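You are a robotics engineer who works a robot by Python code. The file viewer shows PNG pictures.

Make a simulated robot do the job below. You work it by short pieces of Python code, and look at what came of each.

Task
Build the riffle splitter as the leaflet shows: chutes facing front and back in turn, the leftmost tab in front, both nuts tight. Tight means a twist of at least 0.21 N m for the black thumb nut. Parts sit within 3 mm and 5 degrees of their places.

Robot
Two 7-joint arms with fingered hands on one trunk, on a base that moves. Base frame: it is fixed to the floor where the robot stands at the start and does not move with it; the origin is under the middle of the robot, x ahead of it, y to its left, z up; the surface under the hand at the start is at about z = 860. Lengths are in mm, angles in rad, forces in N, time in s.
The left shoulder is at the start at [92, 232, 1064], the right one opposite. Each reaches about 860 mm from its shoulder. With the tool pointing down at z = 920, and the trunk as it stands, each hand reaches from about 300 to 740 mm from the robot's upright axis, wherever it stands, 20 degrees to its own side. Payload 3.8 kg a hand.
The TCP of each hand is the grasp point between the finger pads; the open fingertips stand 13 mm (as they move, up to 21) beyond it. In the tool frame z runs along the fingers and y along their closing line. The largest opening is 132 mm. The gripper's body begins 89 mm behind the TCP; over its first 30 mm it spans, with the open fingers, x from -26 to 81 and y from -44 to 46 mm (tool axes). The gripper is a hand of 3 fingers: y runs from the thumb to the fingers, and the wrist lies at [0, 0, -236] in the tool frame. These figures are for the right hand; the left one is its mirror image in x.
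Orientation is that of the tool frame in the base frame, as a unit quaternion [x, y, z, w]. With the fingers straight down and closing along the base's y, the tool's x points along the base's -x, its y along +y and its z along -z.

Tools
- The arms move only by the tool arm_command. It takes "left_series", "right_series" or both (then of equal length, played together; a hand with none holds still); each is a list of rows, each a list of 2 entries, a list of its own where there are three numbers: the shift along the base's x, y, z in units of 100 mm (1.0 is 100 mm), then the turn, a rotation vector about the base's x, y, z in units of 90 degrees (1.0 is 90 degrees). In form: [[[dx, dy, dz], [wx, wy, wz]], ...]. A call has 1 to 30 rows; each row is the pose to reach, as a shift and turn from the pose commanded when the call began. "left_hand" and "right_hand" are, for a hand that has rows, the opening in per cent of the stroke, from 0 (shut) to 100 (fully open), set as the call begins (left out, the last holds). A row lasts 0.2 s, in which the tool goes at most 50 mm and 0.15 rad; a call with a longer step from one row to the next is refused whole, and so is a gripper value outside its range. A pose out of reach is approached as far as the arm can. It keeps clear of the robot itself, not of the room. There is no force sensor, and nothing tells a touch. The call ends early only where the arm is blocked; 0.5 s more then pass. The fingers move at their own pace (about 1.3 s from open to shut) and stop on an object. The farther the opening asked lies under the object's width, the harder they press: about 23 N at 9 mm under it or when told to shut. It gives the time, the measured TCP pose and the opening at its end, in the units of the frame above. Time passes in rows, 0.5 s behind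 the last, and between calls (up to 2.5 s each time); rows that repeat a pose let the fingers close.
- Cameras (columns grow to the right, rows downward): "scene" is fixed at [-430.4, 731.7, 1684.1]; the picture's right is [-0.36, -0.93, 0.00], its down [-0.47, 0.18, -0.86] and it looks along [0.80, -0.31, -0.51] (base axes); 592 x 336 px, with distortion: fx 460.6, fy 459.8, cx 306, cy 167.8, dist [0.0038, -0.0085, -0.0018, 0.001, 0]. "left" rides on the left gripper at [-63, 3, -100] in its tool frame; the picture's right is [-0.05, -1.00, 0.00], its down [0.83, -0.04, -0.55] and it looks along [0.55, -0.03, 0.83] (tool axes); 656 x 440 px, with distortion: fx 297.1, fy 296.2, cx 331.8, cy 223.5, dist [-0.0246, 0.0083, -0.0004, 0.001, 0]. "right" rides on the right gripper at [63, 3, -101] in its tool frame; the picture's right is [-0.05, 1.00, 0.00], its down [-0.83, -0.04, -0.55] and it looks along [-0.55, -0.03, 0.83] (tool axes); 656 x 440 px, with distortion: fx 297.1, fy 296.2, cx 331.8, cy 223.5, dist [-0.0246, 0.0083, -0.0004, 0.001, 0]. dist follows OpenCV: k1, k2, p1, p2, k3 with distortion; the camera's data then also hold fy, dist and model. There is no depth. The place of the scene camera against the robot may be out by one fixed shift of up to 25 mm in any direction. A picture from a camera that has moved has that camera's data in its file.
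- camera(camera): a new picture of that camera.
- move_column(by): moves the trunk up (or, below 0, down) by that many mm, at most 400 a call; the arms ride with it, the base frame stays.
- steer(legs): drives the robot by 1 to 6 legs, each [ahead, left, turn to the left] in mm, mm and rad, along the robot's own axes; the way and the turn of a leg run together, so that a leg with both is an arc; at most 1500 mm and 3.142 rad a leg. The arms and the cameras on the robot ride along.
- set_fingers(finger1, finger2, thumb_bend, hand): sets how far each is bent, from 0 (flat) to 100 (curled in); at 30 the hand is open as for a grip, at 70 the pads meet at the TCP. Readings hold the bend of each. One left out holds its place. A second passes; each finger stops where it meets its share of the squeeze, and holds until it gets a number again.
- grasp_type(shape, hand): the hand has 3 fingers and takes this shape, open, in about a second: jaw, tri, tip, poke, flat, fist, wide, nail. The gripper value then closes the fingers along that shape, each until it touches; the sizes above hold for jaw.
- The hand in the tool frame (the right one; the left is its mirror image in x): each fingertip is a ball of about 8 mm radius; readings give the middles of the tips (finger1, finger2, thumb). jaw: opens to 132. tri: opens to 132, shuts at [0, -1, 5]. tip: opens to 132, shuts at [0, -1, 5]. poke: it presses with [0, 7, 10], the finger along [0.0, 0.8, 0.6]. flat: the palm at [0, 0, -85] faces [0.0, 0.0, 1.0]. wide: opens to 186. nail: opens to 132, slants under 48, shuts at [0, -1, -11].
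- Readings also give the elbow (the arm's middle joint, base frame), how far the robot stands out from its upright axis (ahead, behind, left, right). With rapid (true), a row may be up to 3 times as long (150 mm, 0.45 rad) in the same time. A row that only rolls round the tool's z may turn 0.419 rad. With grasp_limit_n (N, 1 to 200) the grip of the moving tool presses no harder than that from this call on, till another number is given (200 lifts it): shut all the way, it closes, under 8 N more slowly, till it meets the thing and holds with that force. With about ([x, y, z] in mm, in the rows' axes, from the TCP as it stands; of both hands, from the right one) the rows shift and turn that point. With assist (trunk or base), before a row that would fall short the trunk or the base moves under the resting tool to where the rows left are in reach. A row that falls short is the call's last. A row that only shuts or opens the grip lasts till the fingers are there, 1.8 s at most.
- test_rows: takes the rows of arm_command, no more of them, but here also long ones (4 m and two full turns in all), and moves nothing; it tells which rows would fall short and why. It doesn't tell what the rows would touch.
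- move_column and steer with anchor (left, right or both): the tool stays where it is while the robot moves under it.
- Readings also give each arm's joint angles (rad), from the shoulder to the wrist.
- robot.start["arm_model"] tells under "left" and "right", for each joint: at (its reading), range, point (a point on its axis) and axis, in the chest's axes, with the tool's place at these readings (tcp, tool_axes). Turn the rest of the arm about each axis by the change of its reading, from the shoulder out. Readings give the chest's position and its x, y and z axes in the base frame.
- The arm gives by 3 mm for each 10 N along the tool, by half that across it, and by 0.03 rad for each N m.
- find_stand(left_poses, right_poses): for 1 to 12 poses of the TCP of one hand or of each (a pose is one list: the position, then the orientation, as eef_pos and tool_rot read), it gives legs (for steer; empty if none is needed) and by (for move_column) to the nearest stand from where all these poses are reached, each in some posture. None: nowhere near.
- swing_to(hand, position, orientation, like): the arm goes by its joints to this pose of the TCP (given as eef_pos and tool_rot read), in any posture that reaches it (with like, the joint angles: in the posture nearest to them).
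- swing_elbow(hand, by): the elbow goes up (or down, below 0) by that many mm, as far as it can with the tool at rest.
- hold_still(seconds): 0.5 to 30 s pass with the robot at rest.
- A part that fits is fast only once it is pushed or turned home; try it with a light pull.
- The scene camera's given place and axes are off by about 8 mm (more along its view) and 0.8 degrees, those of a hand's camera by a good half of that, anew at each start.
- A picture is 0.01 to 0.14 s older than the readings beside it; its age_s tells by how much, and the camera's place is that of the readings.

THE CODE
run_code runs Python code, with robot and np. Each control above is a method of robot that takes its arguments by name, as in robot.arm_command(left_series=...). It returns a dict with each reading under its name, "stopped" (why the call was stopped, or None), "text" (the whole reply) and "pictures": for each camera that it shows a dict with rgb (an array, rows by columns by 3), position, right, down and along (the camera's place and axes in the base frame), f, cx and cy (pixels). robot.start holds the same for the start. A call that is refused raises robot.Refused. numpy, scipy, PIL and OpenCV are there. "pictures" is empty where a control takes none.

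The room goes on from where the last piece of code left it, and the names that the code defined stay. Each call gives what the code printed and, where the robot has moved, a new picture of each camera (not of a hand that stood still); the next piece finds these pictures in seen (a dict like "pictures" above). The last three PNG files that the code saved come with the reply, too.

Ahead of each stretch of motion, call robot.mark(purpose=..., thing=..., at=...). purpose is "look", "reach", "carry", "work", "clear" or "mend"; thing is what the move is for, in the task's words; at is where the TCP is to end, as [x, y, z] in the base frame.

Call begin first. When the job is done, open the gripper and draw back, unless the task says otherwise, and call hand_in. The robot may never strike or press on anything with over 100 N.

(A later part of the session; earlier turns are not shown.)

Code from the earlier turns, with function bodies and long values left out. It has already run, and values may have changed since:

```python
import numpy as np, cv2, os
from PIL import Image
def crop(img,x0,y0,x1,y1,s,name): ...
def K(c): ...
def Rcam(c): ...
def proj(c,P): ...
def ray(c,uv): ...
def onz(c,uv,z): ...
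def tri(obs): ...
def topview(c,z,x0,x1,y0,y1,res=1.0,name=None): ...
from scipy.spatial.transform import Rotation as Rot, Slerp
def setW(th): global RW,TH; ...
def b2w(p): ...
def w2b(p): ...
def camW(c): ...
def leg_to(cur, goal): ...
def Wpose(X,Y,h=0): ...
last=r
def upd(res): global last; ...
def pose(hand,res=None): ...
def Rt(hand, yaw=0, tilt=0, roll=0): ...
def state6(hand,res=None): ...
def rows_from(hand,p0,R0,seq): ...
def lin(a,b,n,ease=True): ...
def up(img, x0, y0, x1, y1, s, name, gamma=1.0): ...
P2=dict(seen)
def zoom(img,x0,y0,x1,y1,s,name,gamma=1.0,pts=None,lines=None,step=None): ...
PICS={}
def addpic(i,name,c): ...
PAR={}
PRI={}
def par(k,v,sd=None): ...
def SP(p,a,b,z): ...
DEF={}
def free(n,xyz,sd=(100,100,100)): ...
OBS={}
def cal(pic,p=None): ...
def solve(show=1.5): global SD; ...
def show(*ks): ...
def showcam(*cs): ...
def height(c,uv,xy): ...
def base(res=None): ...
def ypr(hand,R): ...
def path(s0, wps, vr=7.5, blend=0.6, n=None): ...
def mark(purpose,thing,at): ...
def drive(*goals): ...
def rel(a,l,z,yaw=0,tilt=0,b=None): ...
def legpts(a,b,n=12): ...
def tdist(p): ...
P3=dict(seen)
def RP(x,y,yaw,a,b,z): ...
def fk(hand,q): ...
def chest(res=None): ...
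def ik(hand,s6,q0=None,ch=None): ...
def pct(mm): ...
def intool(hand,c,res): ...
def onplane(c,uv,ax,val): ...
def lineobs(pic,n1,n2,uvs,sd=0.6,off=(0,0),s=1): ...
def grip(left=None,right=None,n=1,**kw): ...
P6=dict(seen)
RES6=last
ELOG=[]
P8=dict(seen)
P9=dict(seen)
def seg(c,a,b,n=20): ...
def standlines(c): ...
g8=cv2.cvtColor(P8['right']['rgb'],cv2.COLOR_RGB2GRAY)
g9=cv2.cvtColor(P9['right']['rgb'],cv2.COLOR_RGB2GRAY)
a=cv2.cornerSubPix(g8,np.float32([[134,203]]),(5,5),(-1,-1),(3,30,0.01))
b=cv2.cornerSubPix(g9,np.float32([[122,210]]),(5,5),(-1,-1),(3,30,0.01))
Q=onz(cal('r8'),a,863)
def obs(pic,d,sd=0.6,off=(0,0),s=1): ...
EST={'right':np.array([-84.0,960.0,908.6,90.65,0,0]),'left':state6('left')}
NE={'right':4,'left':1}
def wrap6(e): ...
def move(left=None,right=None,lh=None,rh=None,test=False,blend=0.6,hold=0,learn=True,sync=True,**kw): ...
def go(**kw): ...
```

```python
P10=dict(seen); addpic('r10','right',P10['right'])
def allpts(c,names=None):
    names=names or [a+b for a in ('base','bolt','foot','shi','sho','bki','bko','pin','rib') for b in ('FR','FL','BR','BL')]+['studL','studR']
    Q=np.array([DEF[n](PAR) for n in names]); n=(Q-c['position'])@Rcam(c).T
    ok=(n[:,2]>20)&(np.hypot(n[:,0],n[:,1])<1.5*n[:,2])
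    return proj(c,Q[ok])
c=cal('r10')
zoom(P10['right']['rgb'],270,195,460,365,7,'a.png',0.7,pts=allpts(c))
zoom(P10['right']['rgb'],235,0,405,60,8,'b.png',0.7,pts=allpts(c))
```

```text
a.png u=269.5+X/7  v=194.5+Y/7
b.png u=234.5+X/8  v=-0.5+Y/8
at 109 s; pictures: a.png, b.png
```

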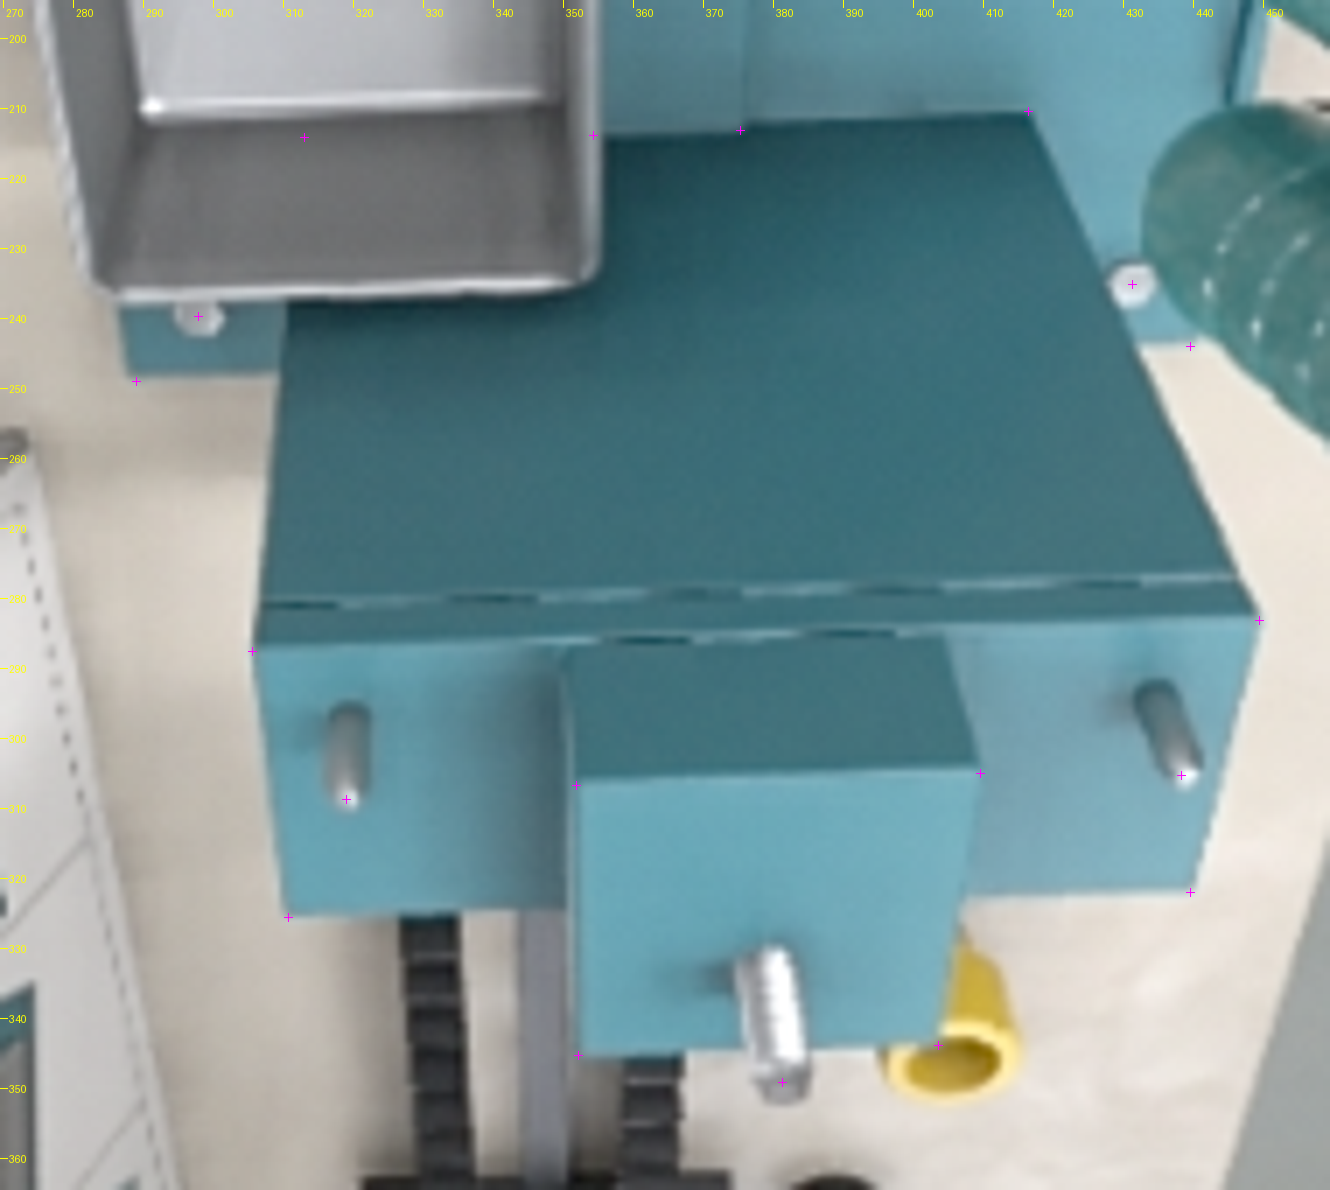

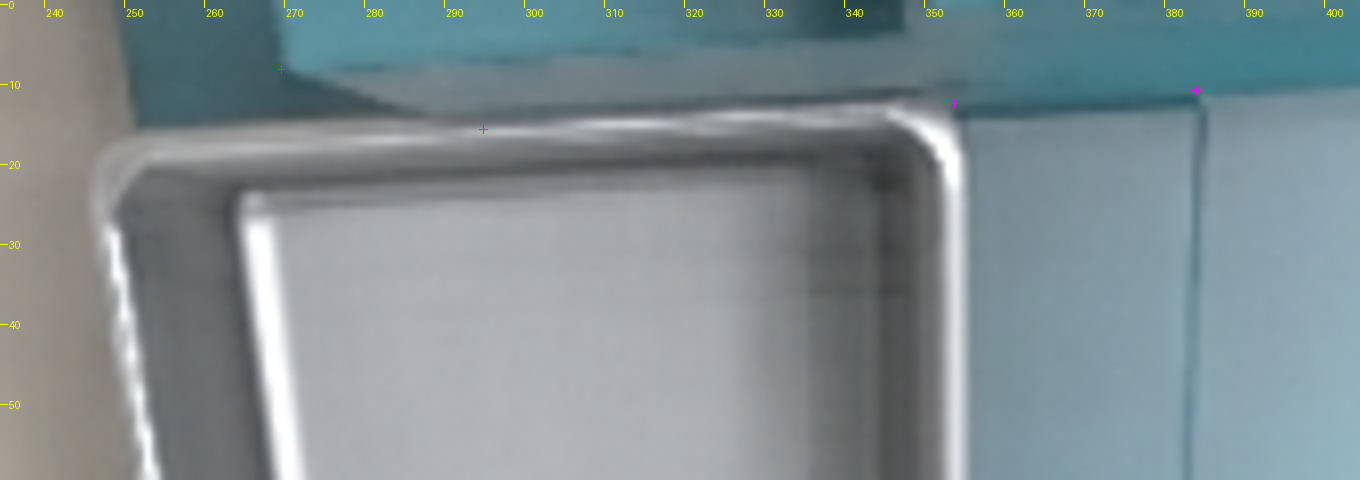

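```python
obs('r10',dict(footFL=(1030,113),ribFL=(745,129),boltFL=(1133,285),boltBL=(199,317),baseBL=(127,376),shiBL=(254,646),shiFL=(1259,614),shoBL=(287,915),shoFL=(1194,889),bkiBL=(578,780),bkiFL=(979,766),bkoBL=(580,1054),pinBL=(349,798),pinFL=(1187,775),studL=(783,1085)),off=(269.5,194.5),s=7)
obs('r10',dict(ribFR=(1201,102),shiBR=(280,72)),off=(234.5,-.5),s=8)
par('Cx',-84,20); par('Cy',958,20); par('Cyaw',0,0.1); par('Cz',920,10)
for fa,sa in (('F',-1),('B',1)):
  for fb,sb in (('R',-1),('L',1)):
    DEF['C'+fa+fb]=lambda p,sa=sa,sb=sb:RP(p['Cx'],p['Cy'],p['Cyaw'],sa*p['pw'],sb*p['pl'],p['Cz'])
obs('r10',dict(CBL=(90,297),CFL=(592,282)),off=(269.5,194.5),s=7)
obs('r10',dict(CBR=(95,156),CFR=(955,111)),off=(234.5,-.5),s=8)
solve()
show(*'cx cy cyaw Cx Cy Cyaw Cz zpan zbase zt bi at zs bo ak zk bs zst ap bp zp ar zr'.split()); showcam('left','right')
show(*[f'r10_t{i}' for i in range(3)])
for nm,h in (('hl','left'),):
    p,R=pose(h,RES6); Rp=Rot.from_rotvec([PAR[nm+'rx'],PAR[nm+'ry'],PAR[nm+'yaw']]).as_matrix()
    print(np.array([PAR[nm+k] for k in 'xyz']),np.degrees([PAR[nm+'rx'],PAR[nm+'ry'],PAR[nm+'yaw']]),EST['left']); show(*[f'l6_t{i}' for i in range(3)],*[f'l6_r{i}' for i in range(3)])
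```

```text
res s3 gFR [-1.6  0.1]
  res l5 ring2 [ 3.  -0.2]
cost 54.0 n 340
cx=-138.9±0.7, cy=958.6±0.7, cyaw=0.0013±0.0027, Cx=-84.0±0.8, Cy=956.7±0.9, Cyaw=-0.0006±0.0038, Cz=919.8±2.1, zpan=914.0±1.8, zbase=865.5±1.8, zt=860.6±2.0, bi=101.6±0.4, at=63.8±0.2, zs=989.5±1.8, bo=155.2±0.6, ak=23.7±0.2, zk=1012.7±1.7, bs=136.6±0.6, zst=1029.9±1.8, ap=52.1±0.2, bp=114.7±0.5, zp=1003.1±1.8, ar=13.1±0.3, zr=868.2±2.0
left_t0=0.6±1.3, left_t1=-0.2±1.5, left_t2=2.8±1.5, left_r0=-0.0041±0.0026, left_r1=0.0051±0.0031, left_r2=-0.0037±0.0025
right_t0=2.0±0.9, right_t1=0.5±1.2, right_t2=-2.5±1.6, right_r0=-0.0015±0.0018, right_r1=0.0067±0.0020, right_r2=-0.0053±0.0022
r10_t0=0.0±0.6, r10_t1=0.4±0.6, r10_t2=-0.1±0.6
[-175.8 1231.9 1156.9] [ 0.5 -0.2  0.4] [-177.5 1232.4 1145.8  -89.5   -0.1    0.2]
l6_t0=0.3±0.7, l6_t1=-0.0±0.7, l6_t2=0.0±0.7, l6_r0=0.0002±0.0021, l6_r1=0.0020±0.0023, l6_r2=-0.0002±0.0027
at 109 s; pictures: none, as the robot has not moved
```

```python
CT={h:intool(h,cal((h,camW(P6[h]))),RES6) for h in ('left','right')}
print('thumb knuckle',onplane(CT['left'],[(485,220),(512,228)],0,-10))
mark('carry','front pan',[-195,959,908])
go(right=[([-242,398,1070,90,0,0],45)],left=[([-192,1010,1105,-89.85,0,0],40),([-195.1,959.1,1095,-89.85,0,0],25),([-195.1,959.1,1064,-89.85,0,0],20)])
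print(last['right_joint angles'],last['left_joint angles'])
```

```text
thumb knuckle [[-10.  -51.2 -15.4]
 [-10.  -58.4 -19.5]]
test 14 rows: right hand would fall short: row 12, 13, 14 (row 12: joint 1, 6 at its end (1 is at the shoulder); short by 5.0 mm and 0.0 rad; another posture of the arm reaches the last pose; with assist the robot looks for a place from which the rows are in reach)
Traceback (most recent call last):
  File "code36", line 5, in <module>
    go(right=[([-242,398,1070,90,0,0],45)],left=[([-192,1010,1105,-89.85,0,0],40),([-195.1,959.1,1095,-89.85,0,0],25),([-195.1,959.1,1064,-89.85,0,0],20)])
    ~~^^^^^^^^^^^^^^^^^^^^^^^^^^^^^^^^^^^^^^^^^^^^^^^^^^^^^^^^^^^^^^^^^^^^^^^^^^^^^^^^^^^^^^^^^^^^^^^^^^^^^^^^^^^^^^^^^^^^^^^^^^^^^^^^^^^^^^^^^^^^^^^^^^^^^
  File "code32", line 46, in go
    raise RuntimeError('not in reach')
RuntimeError: not in reach
at 109 s; pictures: scene
```

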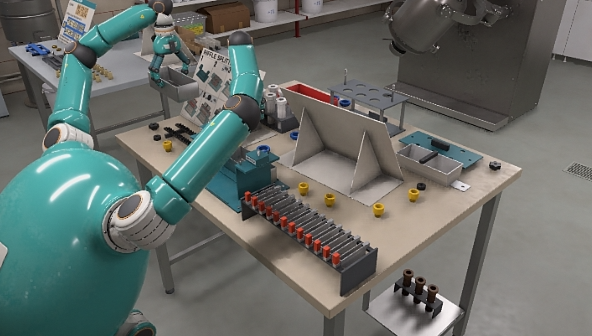

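```python
go(right=[([-190,700,1070,90,0,0],45),([-242,398,1025,90,0,0],45)],left=[([-192,1010,1105,-89.85,0,0],40),([-195.1,959.1,1095,-89.85,0,0],25),([-195.1,959.1,1064,-89.85,0,0],20)])
print(last['right_joint angles'],last['left_joint angles'])
```

```text
left 14 rows est [-195.5  958.  1064.5  -89.8    0.1   -0. ] reading off [-0.9 -2.1  1.1  0.   0.2 -0. ] open 72.9 t 111.9
right 14 rows est [-242.2  397.7 1025.    90.    -0.    -0. ] reading off [-1.1 -1.3  0.1  0.1 -0.  -0.2] open 95.7 t 111.9
[2.286, 2.011, -1.381, 1.665, -1.283, 1.943, 0.215] [2.71, 0.935, -1.597, 1.628, -0.918, 1.634, 1.23]
at 112 s; pictures: scene, right, left
```

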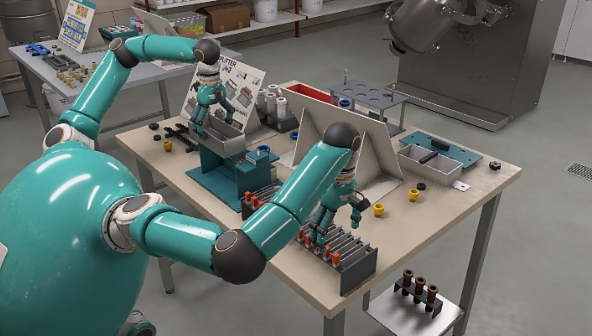

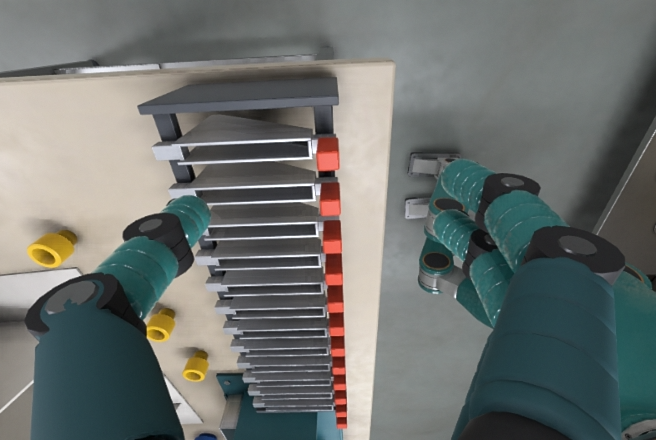

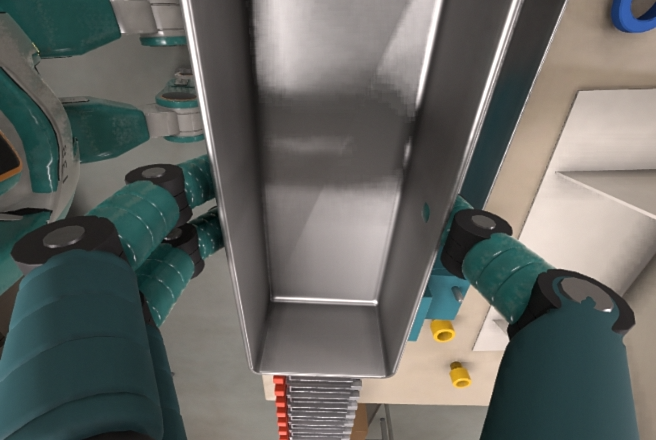

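```python
P11=dict(seen); RES11=last; addpic('l11','left',P11['left']); addpic('r11','right',P11['right'])
c=cal('l11')
zoom(P11['left']['rgb'],380,250,490,390,9,'a.png',0.7,pts=allpts(c))
```

```text
a.png u=379.5+X/9  v=249.5+Y/9
at 112 s; pictures: a.png
```

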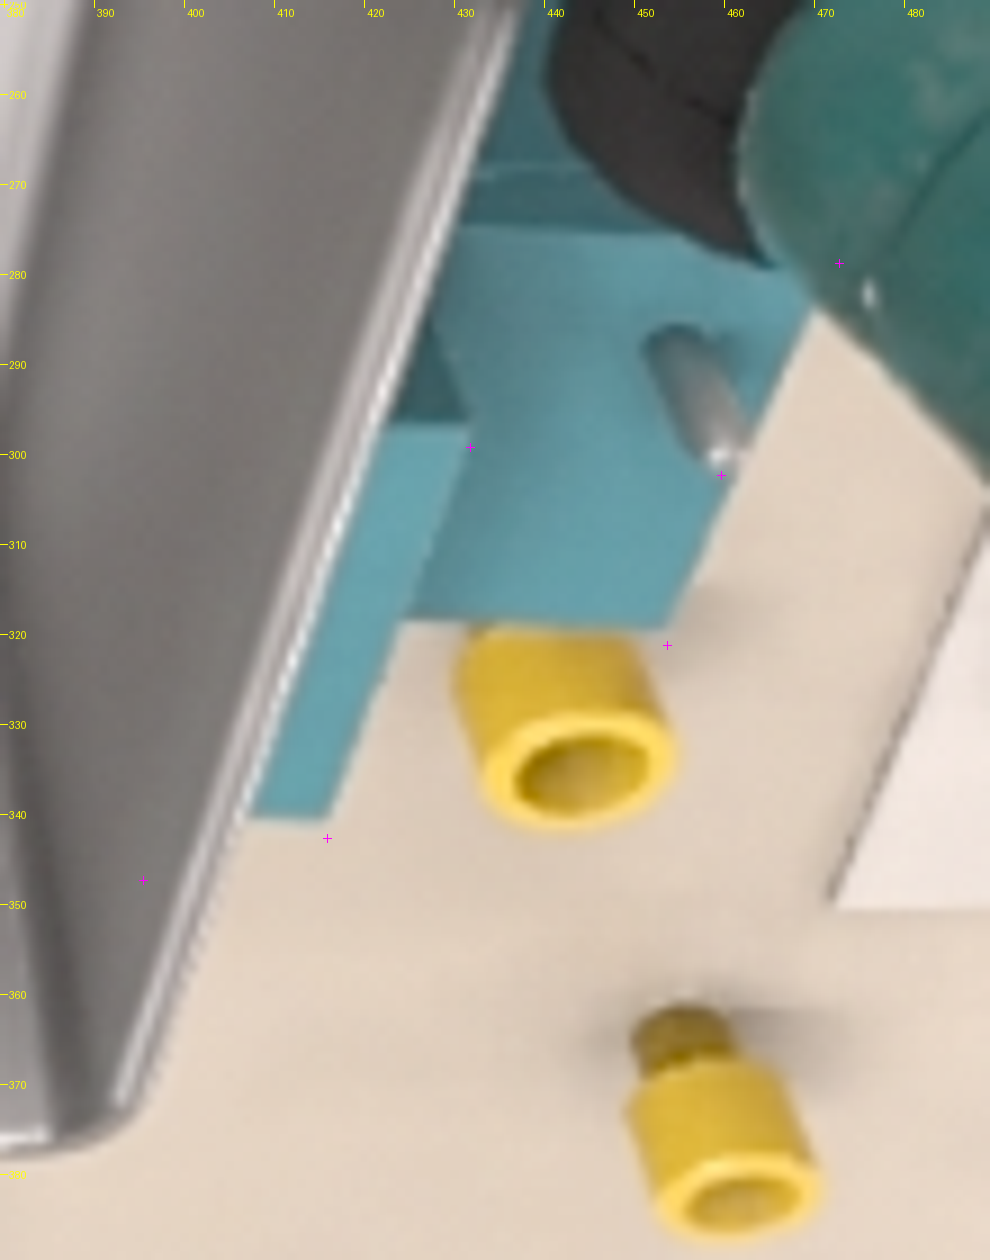

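```python
obs('l11',dict(bkiBR=(470,424),bkoBR=(329,819),shoBR=(667,628),pinBR=(720,456)),off=(379.5,249.5),s=9)
free('cap4',(-40,750,895)); free('cap5',(-20,640,895))
obs('l11',dict(cap4=(581,773),cap5=(743,1203)),off=(379.5,249.5),s=9)
obs('s3',dict(cap4=(588,122),cap5=(798,207)),off=(229.5,169.5),s=8)
obs('r1',dict(cap4=(90,1195)),off=(229.5,-.5),s=6)
obs('l6',dict(cap4=(1107,770),cap5=(1237,967)),off=(229.5,269.5),s=7)
obs('r11',dict(cap4=(194.5,372),cap5=(154.5,331)),1.2)
solve()
show(*'cx cy cyaw Cx Cy zpan zbase zt zs'.split()); showcam('left','right')
show(*[f'l11_t{i}' for i in range(3)],*[f'l11_r{i}' for i in range(3)])
def carry(ptsW,picA,picB):
    a=cal(picA);b=cal(picB)
    return ((np.array(ptsW)-a['position'])@Rcam(a).T)@Rcam(b)+b['position']
Q=carry([DEF['hl'+k](PAR) for k in ('FR','BR','FL','BL')],'l6','l11'); print(Q,Q.mean(0))
```

```text
res s3 gFR [-2.   0.1]
  res l3 ring2 [-1.6 -0.4]
  res l5 ring2 [ 3.2 -0.2]
  res l11 cap4 [ -0.2 -19.4]
  res l11 cap5 [-0.5 -3.7]
  res s3 cap4 [ 1.6 -1.6]
  res s3 cap5 [16.6 -6.3]
  res r1 cap4 [-24.4   1.2]
  res l6 cap4 [-6.1 -8.1]
  res l6 cap5 [-8.   0.2]
  res r11 cap4 [0.6 5.6]
  res r11 cap5 [-45.6   1.2]
cost 375.5 n 366
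cx=-139.7±0.6, cy=958.6±0.6, cyaw=0.0008±0.0024, Cx=-84.7±0.7, Cy=956.5±0.8, zpan=914.2±1.8, zbase=864.4±1.8, zt=860.7±2.0, zs=988.4±1.8
left_t0=2.1±1.1, left_t1=2.8±1.4, left_t2=3.5±1.5, left_r0=0.0025±0.0024, left_r1=-0.0003±0.0028, left_r2=-0.0038±0.0024
right_t0=2.6±0.8, right_t1=0.0±1.2, right_t2=-2.8±1.5, right_r0=-0.0034±0.0018, right_r1=0.0041±0.0019, right_r2=-0.0065±0.0020
l11_t0=-0.1±0.7, l11_t1=0.8±0.7, l11_t2=-0.1±0.8, l11_r0=0.0039±0.0025, l11_r1=-0.0028±0.0025, l11_r2=-0.0003±0.0028
[[-232.6  858.8 1074.5]
 [-155.3  858.2 1073.7]
 [-231.2 1054.6 1077.7]
 [-153.9 1054.  1076.9]] [-193.3  956.4 1075.7]
at 112 s; pictures: none, as the robot has not moved
```

```python
saved={k:OBS.pop(k) for k in list(OBS) if k[1] in ('cap4','cap5')}
solve()
for (pic,n),(uv,_) in saved.items(): print(pic,n,uv,onz(cal(pic),uv,893)[0])
show(*'cx cy cyaw Cx Cy zpan zbase zt zs'.split()); showcam('left','right')
Q=carry([DEF['hl'+k](PAR) for k in ('FR','BR','FL','BL')],'l6','l11'); print(Q,Q.mean(0))
print(DEF['cap3'](PAR))
```

```text
res s3 gFR [-1.6  0.1]
  res l5 ring2 [ 3.  -0.2]
cost 54.8 n 348
l11 cap4 [444.1 335.4] [ -9.7 645.4 893. ]
l11 cap5 [462.1 383.2] [ 59.8 510.7 893. ]
s3 cap4 [303.  184.8] [-25.8 751.1 893. ]
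s3 cap5 [329.2 195.4] [ -6.7 653.8 893. ]
r1 cap4 [244.5 198.7] [-28.4 746.4 893. ]
l6 cap4 [387.6 379.5] [ -9.2 643.8 893. ]
l6 cap5 [406.2 407.6] [ 61. 513. 893.]
r11 cap4 [194.5 372. ] [-30.7 742.2 893. ]
r11 cap5 [154.5 331. ] [ -8.7 645.9 893. ]
cx=-139.0±0.6, cy=958.7±0.6, cyaw=0.0015±0.0025, Cx=-84.1±0.7, Cy=956.9±0.8, zpan=914.2±1.8, zbase=865.5±1.8, zt=860.7±2.0, zs=989.5±1.8
left_t0=0.5±1.1, left_t1=0.5±1.4, left_t2=2.8±1.5, left_r0=-0.0036±0.0025, left_r1=0.0052±0.0029, left_r2=-0.0033±0.0024
right_t0=2.1±0.8, right_t1=0.5±1.2, right_t2=-2.4±1.6, right_r0=-0.0016±0.0018, right_r1=0.0067±0.0020, right_r2=-0.0053±0.0022
[[-233.   860.2 1075.1]
 [-155.8  859.9 1074.9]
 [-232.3 1056.1 1076.3]
 [-155.  1055.8 1076.1]] [-194.   958.  1075.6]
[ 251.  1395.4  895.1]
at 112 s; pictures: none, as the robot has not moved
```

```python
free('cap4',(-28,746,893)); free('cap5',(-9,645,893)); free('cap6',(60,512,893))
for k,n in ((('l11','cap4'),'cap5'),(('l11','cap5'),'cap6'),(('s3','cap4'),'cap4'),(('s3','cap5'),'cap5'),(('r1','cap4'),'cap4'),(('l6','cap4'),'cap5'),(('l6','cap5'),'cap6')):
    OBS[(k[0],n)]=(saved[k][0],0.8)
go(left=[([-195.0,958.7,1045,-89.85,0,0],10),([-195.0,958.7,919,-89.85,0,0],22)])
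```

```text
left 9 rows est [-195.   959.   919.1  -89.9    0.1   -0. ] reading off [ 0.   0.8  0.3 -0.1  0.2 -0. ] open 72.9 t 114.1
at 114 s; pictures: scene, left
```

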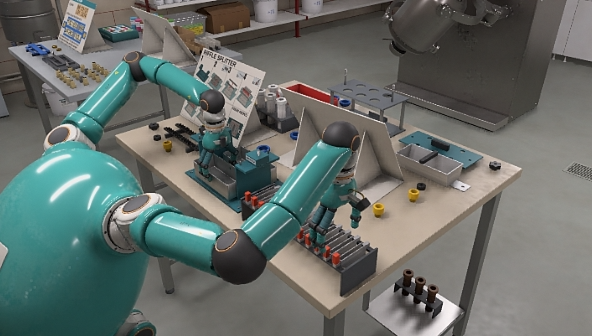

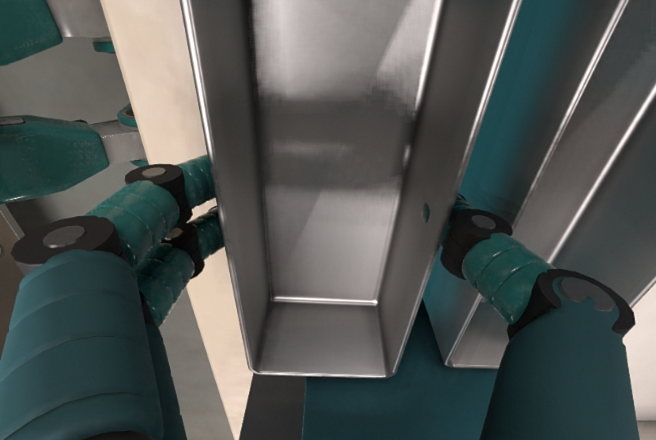

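```python
P12=dict(seen); addpic('l12','left',P12['left'])
c=cal('l12')
L=standlines(c)+[seg(c,DEF['CFR'](PAR),DEF['CFR'](PAR)+[0,150,0]),seg(c,DEF['CFR'](PAR),DEF['CBR'](PAR))]
zoom(P12['left']['rgb'],230,0,656,440,3,'a.png',0.6,lines=L)
Q=carry([DEF['hl'+k](PAR) for k in ('FR','BR','FL','BL')],'l6','l12'); print(Q,Q.mean(0))
```

```text
a.png u=229.5+X/3  v=-0.5+Y/3
[[-231.8  860.7  928.7]
 [-154.5  860.6  928.6]
 [-231.6 1056.6  930.1]
 [-154.3 1056.5  930. ]] [-193.1  958.6  929.3]
at 114 s; pictures: a.png
```

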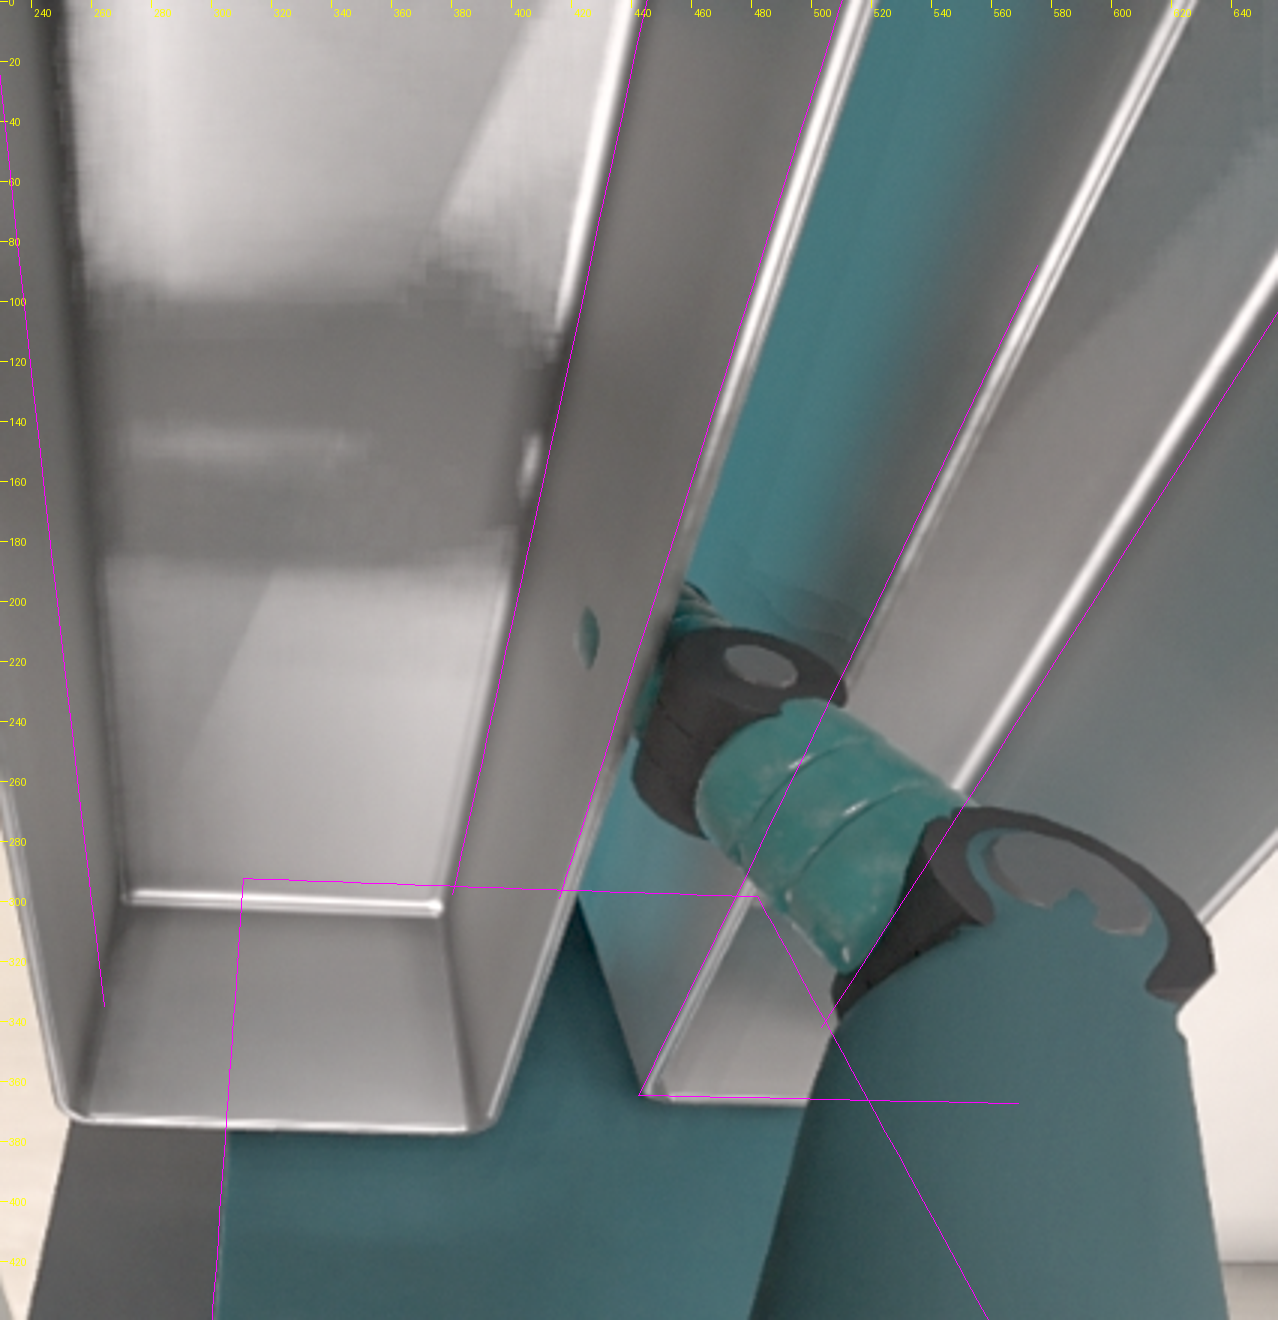

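```python
go(left=[([-194.6,959,906.6,-89.9,0,0],4)],learn=False)
a=robot.camera(camera='left')['pictures']['left']['rgb'].astype(float).mean(2); b=P12['left']['rgb'].astype(float).mean(2)
print('rim row now/before',360+np.argmax(a[360:390,300:340].mean(1)),360+np.argmax(b[360:390,300:340].mean(1)),a[370:380,300:340].mean(1),b[370:380,300:340].mean(1))
mark('clear','front pan',[-170,1010,1075])
grip(left=pct(89))
go(left=[([-195,959,935,-89.9,0,0],12),([-195,959,1040,-90,0,0],40),([-180,990,1075,-90,0,0],40)])
```

```text
left 5 rows est [-194.6  959.   906.6  -89.9    0.    -0. ] reading off [-0.8 -0.3  2.2 -0.1  0.   0.2] open 72.3 t 115.5
rim row now/before 377 374 [115.9 116.8 116.7 116.7 118.6 135.6 173.3 229.4 188.   92.6] [122.5 123.7 130.7 171.6 212.6 197.2 100.   33.2  29.1  32.1]
left [-194.7  959.4  906.7  -90.    -0.1    0.1] open 86.6 [[-12.7, 53.5, 5.3], [11.7, 53.0, 5.6], [0.0, -52.2, 3.3]] None t 116.7
left 8 rows est [-180.3  990.4 1074.8  -90.    -0.     0. ] reading off [-1.3  1.6 -0.6 -0.1 -0.1  0.1] open 86.9 t 118.8
at 119 s; pictures: scene, left
```

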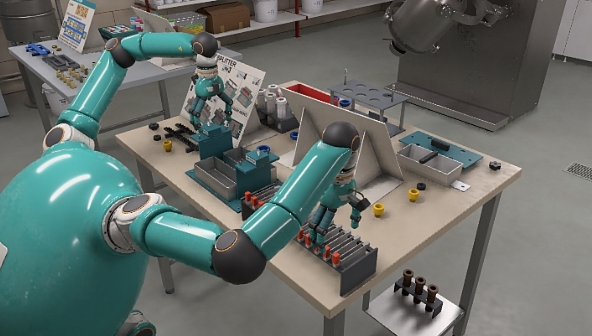

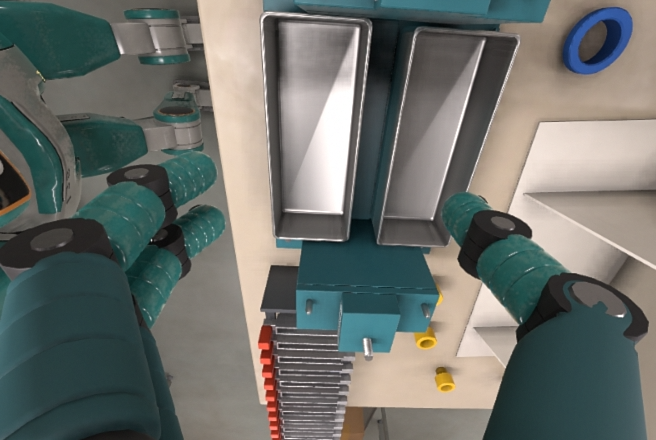

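```python
P13=dict(seen); addpic('l13','left',P13['left'])
c=cal('l13')
zoom(P13['left']['rgb'],260,200,460,370,7,'a.png',0.7,pts=allpts(c))
zoom(P13['left']['rgb'],250,0,560,60,5,'b.png',0.7,pts=allpts(c))
zoom(P2['left']['rgb'],120,0,410,50,5,'c.png',0.5)
```

```text
a.png u=259.5+X/7  v=199.5+Y/7
b.png u=249.5+X/5  v=-0.5+Y/5
c.png u=119.5+X/5  v=-0.5+Y/5
at 119 s; pictures: a.png, b.png, c.png
```

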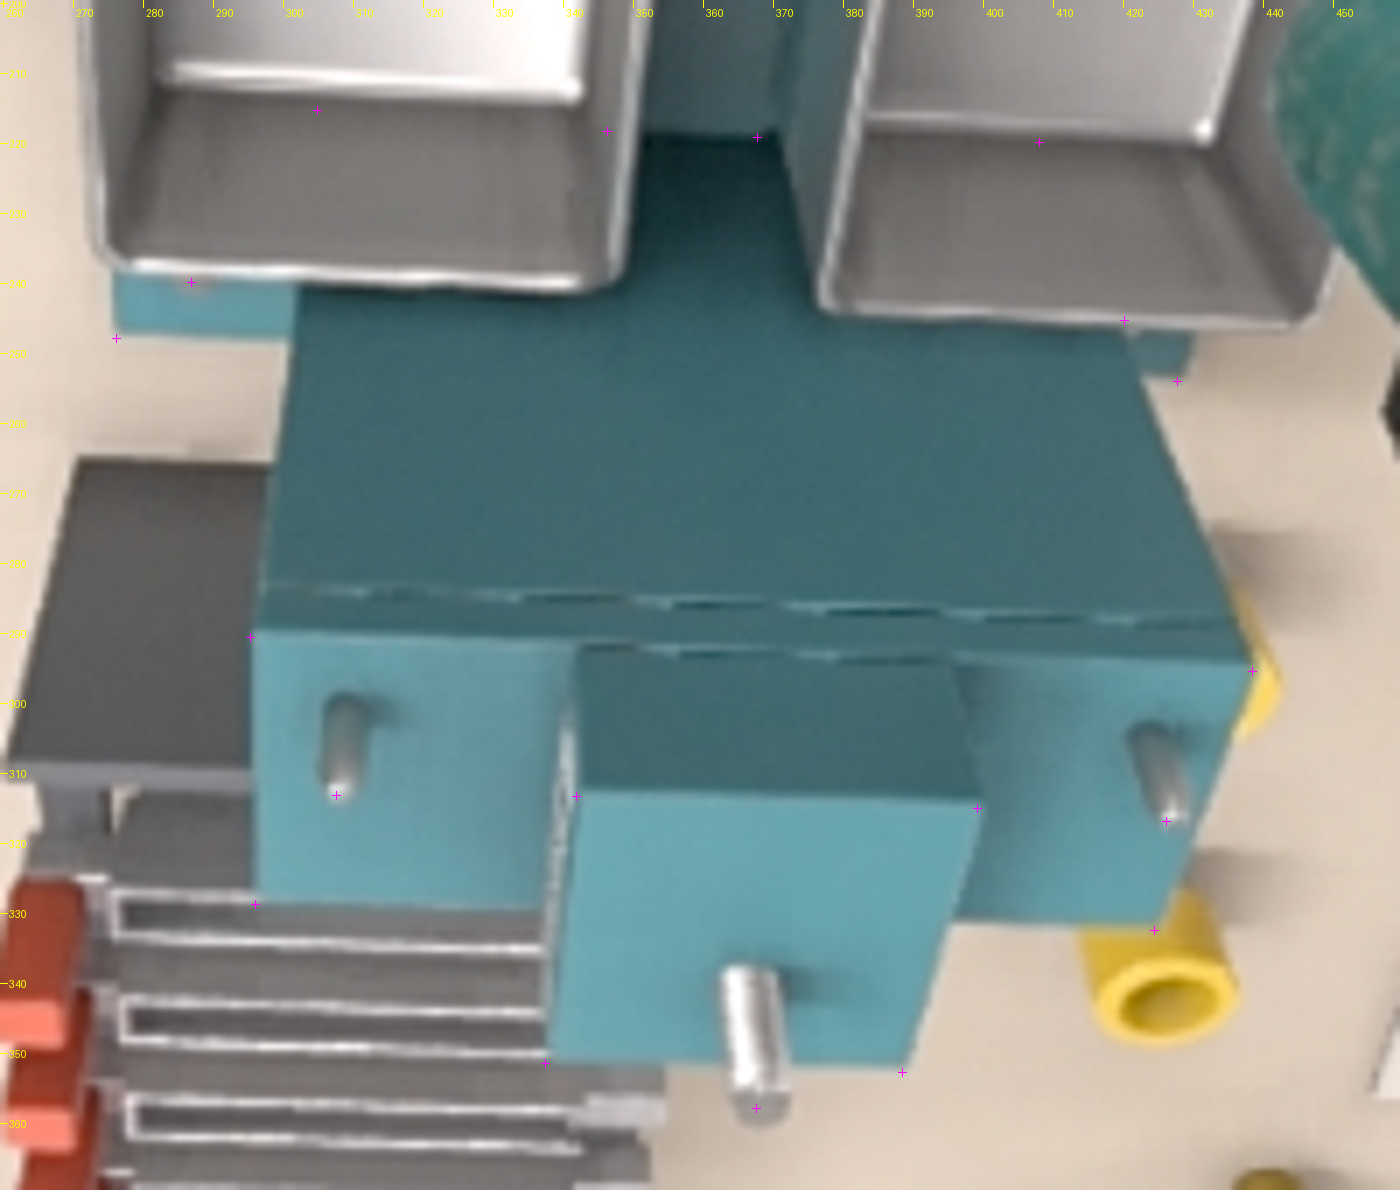

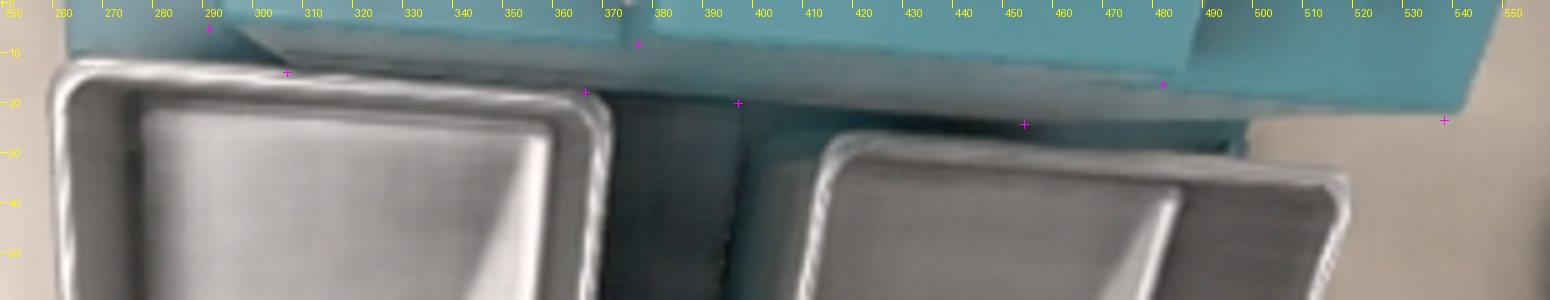

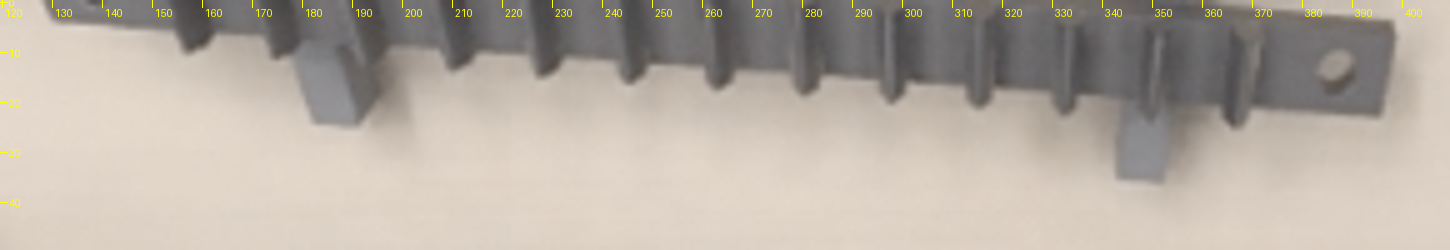

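```python
obs('l13',dict(shiFR=(254,629),shiBR=(1253,664),shoFR=(257,900),shoBR=(1162,925),bkiFR=(580,790),bkiBR=(982,801),bkoFR=(549,1060),bkoBR=(908,1067),pinFR=(339,792),pinBR=(1172,816),studR=(762,1107),baseFR=(116,333),baseBR=(1184,377),cap5=(1167,1002)),off=(259.5,199.5),s=7)
obs('l13',dict(shiBL=(1461,111),bkiBL=(1184,73),shiFL=(226,20)),0.8,off=(249.5,-.5),s=5)
par('Dx',-193,20); par('Dy',958,20); par('Dyaw',0,0.1); par('Dz',920,10)
for fa,sa in (('F',-1),('B',1)):
  for fb,sb in (('R',-1),('L',1)):
    DEF['D'+fa+fb]=lambda p,sa=sa,sb=sb:RP(p['Dx'],p['Dy'],p['Dyaw'],sa*p['pw'],sb*p['pl'],p['Dz'])
obs('l13',dict(DFR=(104,265),DBR=(614,286),CFR=(822,309),CBR=(1315,325)),off=(259.5,199.5),s=7)
obs('l13',dict(DFL=(57,63),DBL=(606,102),CFL=(828,138),CBL=(1352,180)),off=(249.5,-.5),s=5)
solve()
show(*'cx cy cyaw Cx Cy Cyaw Cz Dx Dy Dyaw Dz zpan zbase zt bi zs zk bs zst ap bp zp'.split()); showcam('left','right')
for z in (875,880,885): print(z,onz(cal('l2'),[(386.7,13),(137.5,-2)],z).ravel(), onz(cal('r10'),[(335,385),(363,384)],z).ravel())
zoom(P10['right']['rgb'],305,320,420,415,12,'a.png',0.5)
zoom(P3['scene']['rgb'],140,112,210,160,18,'b.png',0.6)
```

```text
res s3 gFR [-1.6  0. ]
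  res l5 ring2 [ 3.  -0.2]
cost 62.2 n 412
cx=-138.9±0.6, cy=958.9±0.6, cyaw=0.0005±0.0023, Cx=-84.0±0.7, Cy=957.0±0.6, Cyaw=0.0017±0.0029, Cz=919.8±1.8, Dx=-193.6±0.7, Dy=959.2±0.7, Dyaw=0.0036±0.0035, Dz=919.9±1.9, zpan=914.2±1.7, zbase=865.6±1.7, zt=860.7±2.0, bi=101.6±0.3, zs=989.5±1.7, zk=1012.7±1.7, bs=136.7±0.5, zst=1030.1±1.7, ap=52.1±0.2, bp=114.7±0.4, zp=1003.1±1.7
left_t0=-0.3±0.8, left_t1=0.8±1.2, left_t2=2.9±1.4, left_r0=-0.0033±0.0020, left_r1=0.0070±0.0022, left_r2=-0.0039±0.0021
right_t0=2.1±0.8, right_t1=0.6±1.2, right_t2=-2.5±1.5, right_r0=-0.0016±0.0018, right_r1=0.0064±0.0019, right_r2=-0.0050±0.0021
875 [ -86.6 1433.7  875.   -84.  1199.   875. ] [ -87.7 1449.   875.  -142.2 1447.4  875. ]
880 [ -88.4 1432.9  880.   -85.8 1201.8  880. ] [ -88.  1439.4  880.  -141.6 1437.9  880. ]
885 [ -90.1 1432.1  885.   -87.6 1204.6  885. ] [ -88.3 1429.8  885.  -141.  1428.3  885. ]
a.png u=304.5+X/12  v=319.5+Y/12
b.png u=139.5+X/18  v=111.5+Y/18
at 119 s; pictures: a.png, b.png
```

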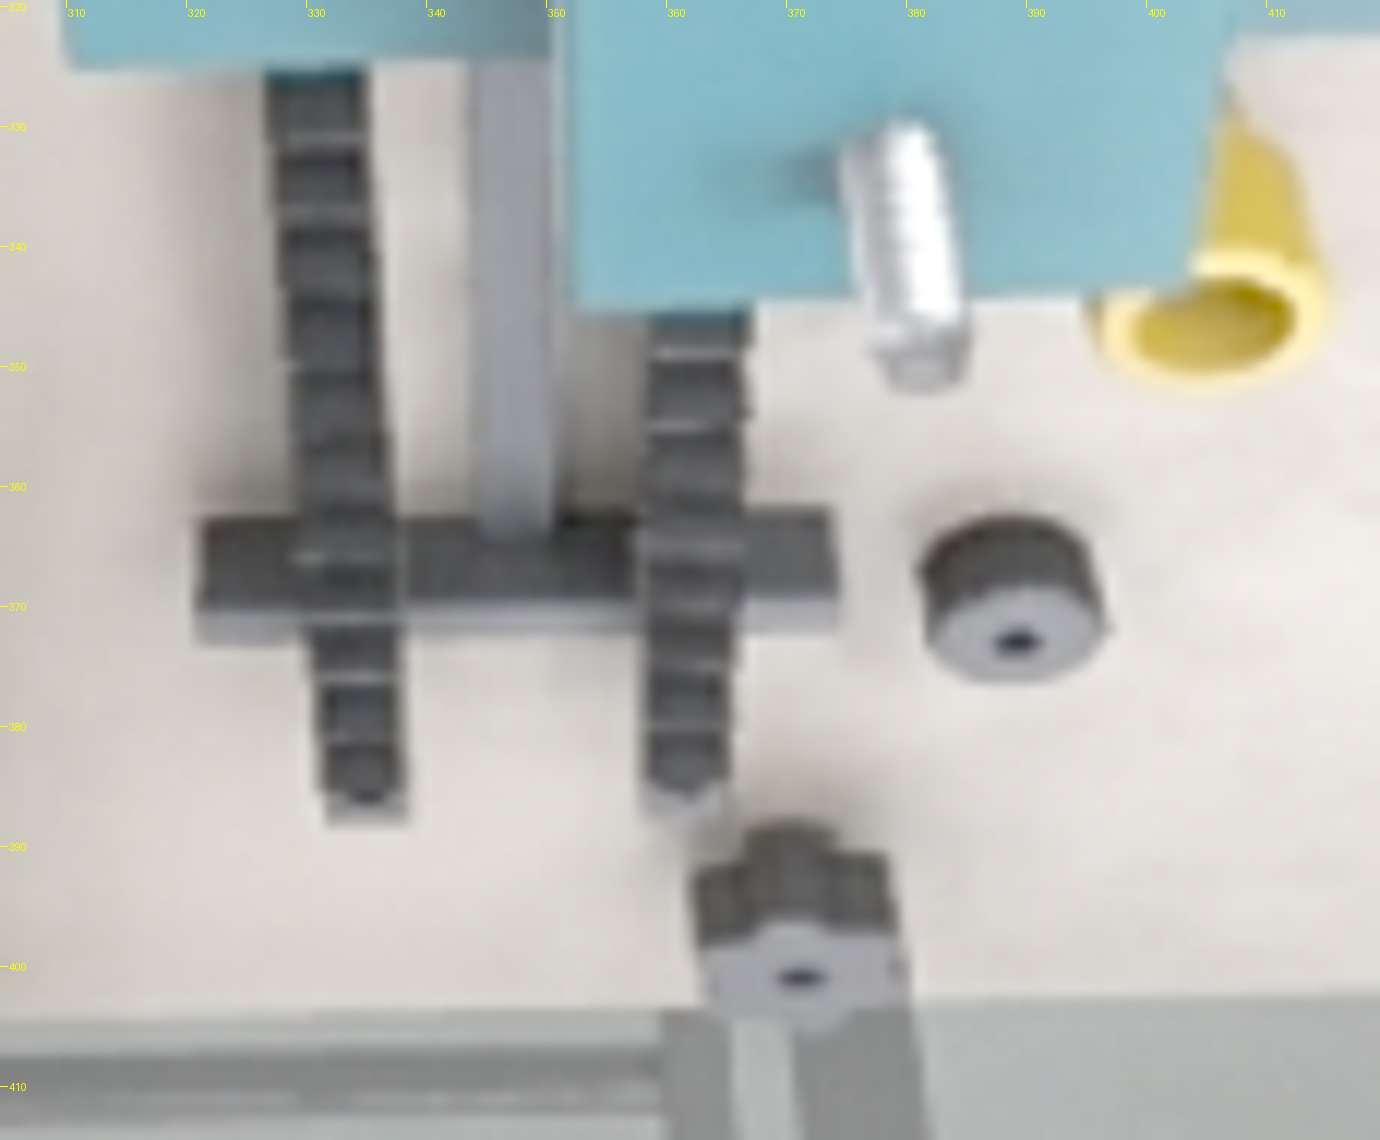

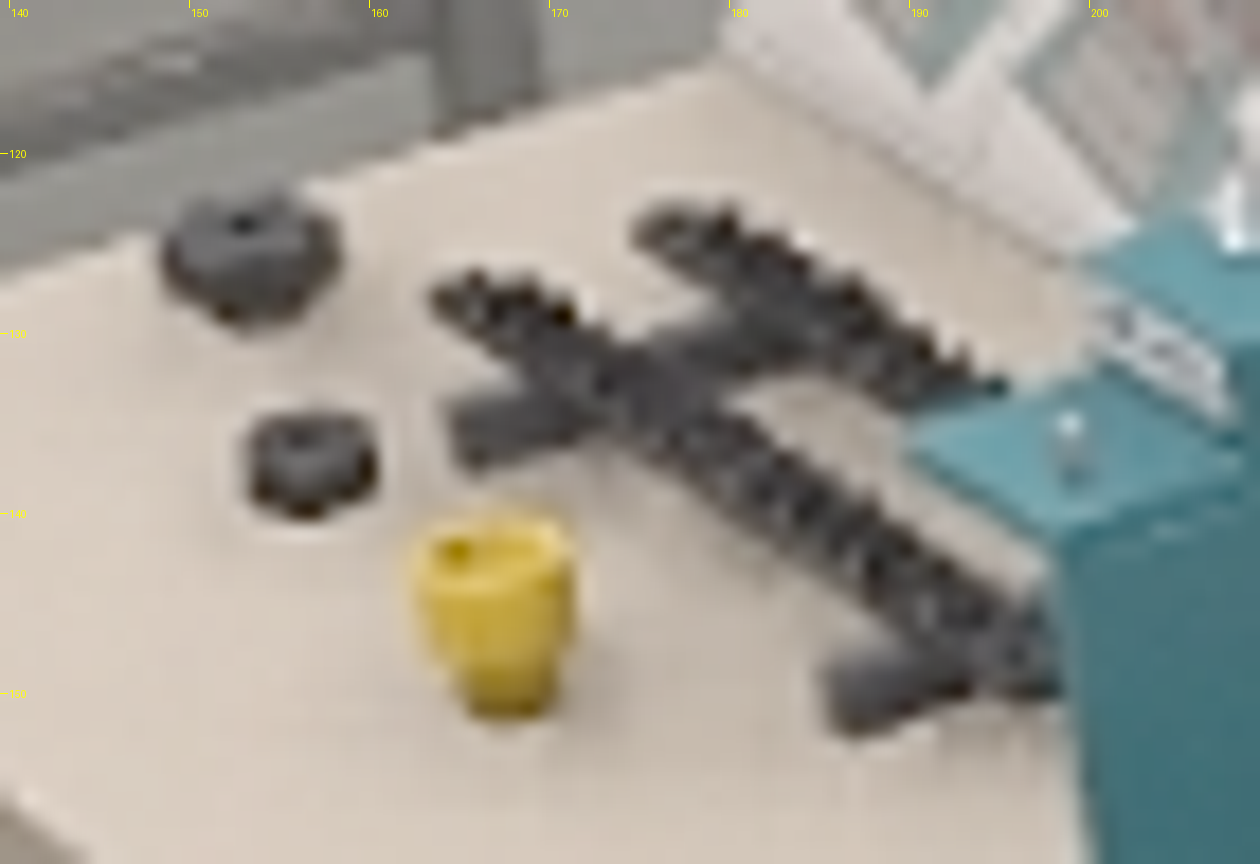

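```python
mark('reach','back comb bar',[-88,1318,885])
go(left=[([-130,1220,1075,-90,0,0],45),([-95,1368,1020,-90,0,0],40)],lh=pct(32))
print(last['left_fingertips'],last['left_joint angles'])
```

```text
left 11 rows est [ -94.9 1367.9 1019.8  -90.     0.     0. ] reading off [ 0.5 -0.3 -1.  -0.1  0.   0.2] open 31.3 t 121.4
[[-12.3, 22.8, 5.8], [12.0, 22.7, 5.7], [0.6, -24.3, 3.6]] [2.44, 1.503, -1.695, 1.178, -1.265, 1.794, 0.175]
at 121 s; pictures: scene, left
```

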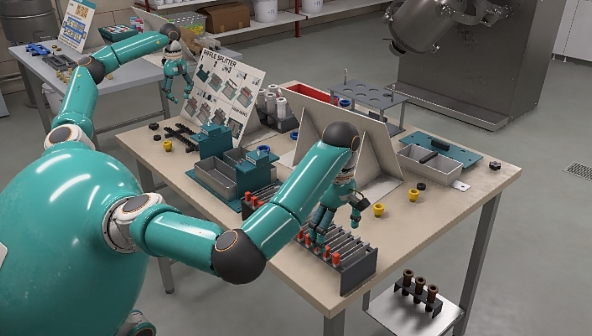

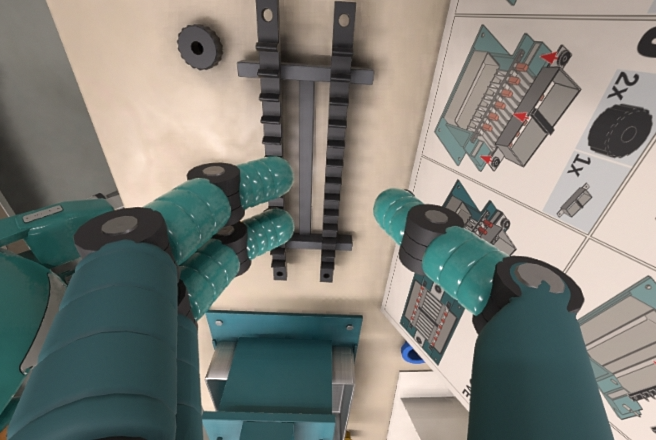

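```python
P14=dict(seen); RES14=last; addpic('l14','left',P14['left'])
I=P14['left']['rgb']; c=cal('l14')
zoom(I,170,0,390,150,7,'a.png',0.55)
zoom(I,200,190,380,440,6,'b.png',0.55,pts=allpts(c))
a=I[0:260,420:656]; Image.fromarray(np.ascontiguousarray(np.rot90(a,1))).resize((260*5,236*5),Image.LANCZOS).save('c.png')
```

```text
a.png u=169.5+X/7  v=-0.5+Y/7
b.png u=199.5+X/6  v=189.5+Y/6
at 121 s; pictures: a.png, b.png, c.png
```

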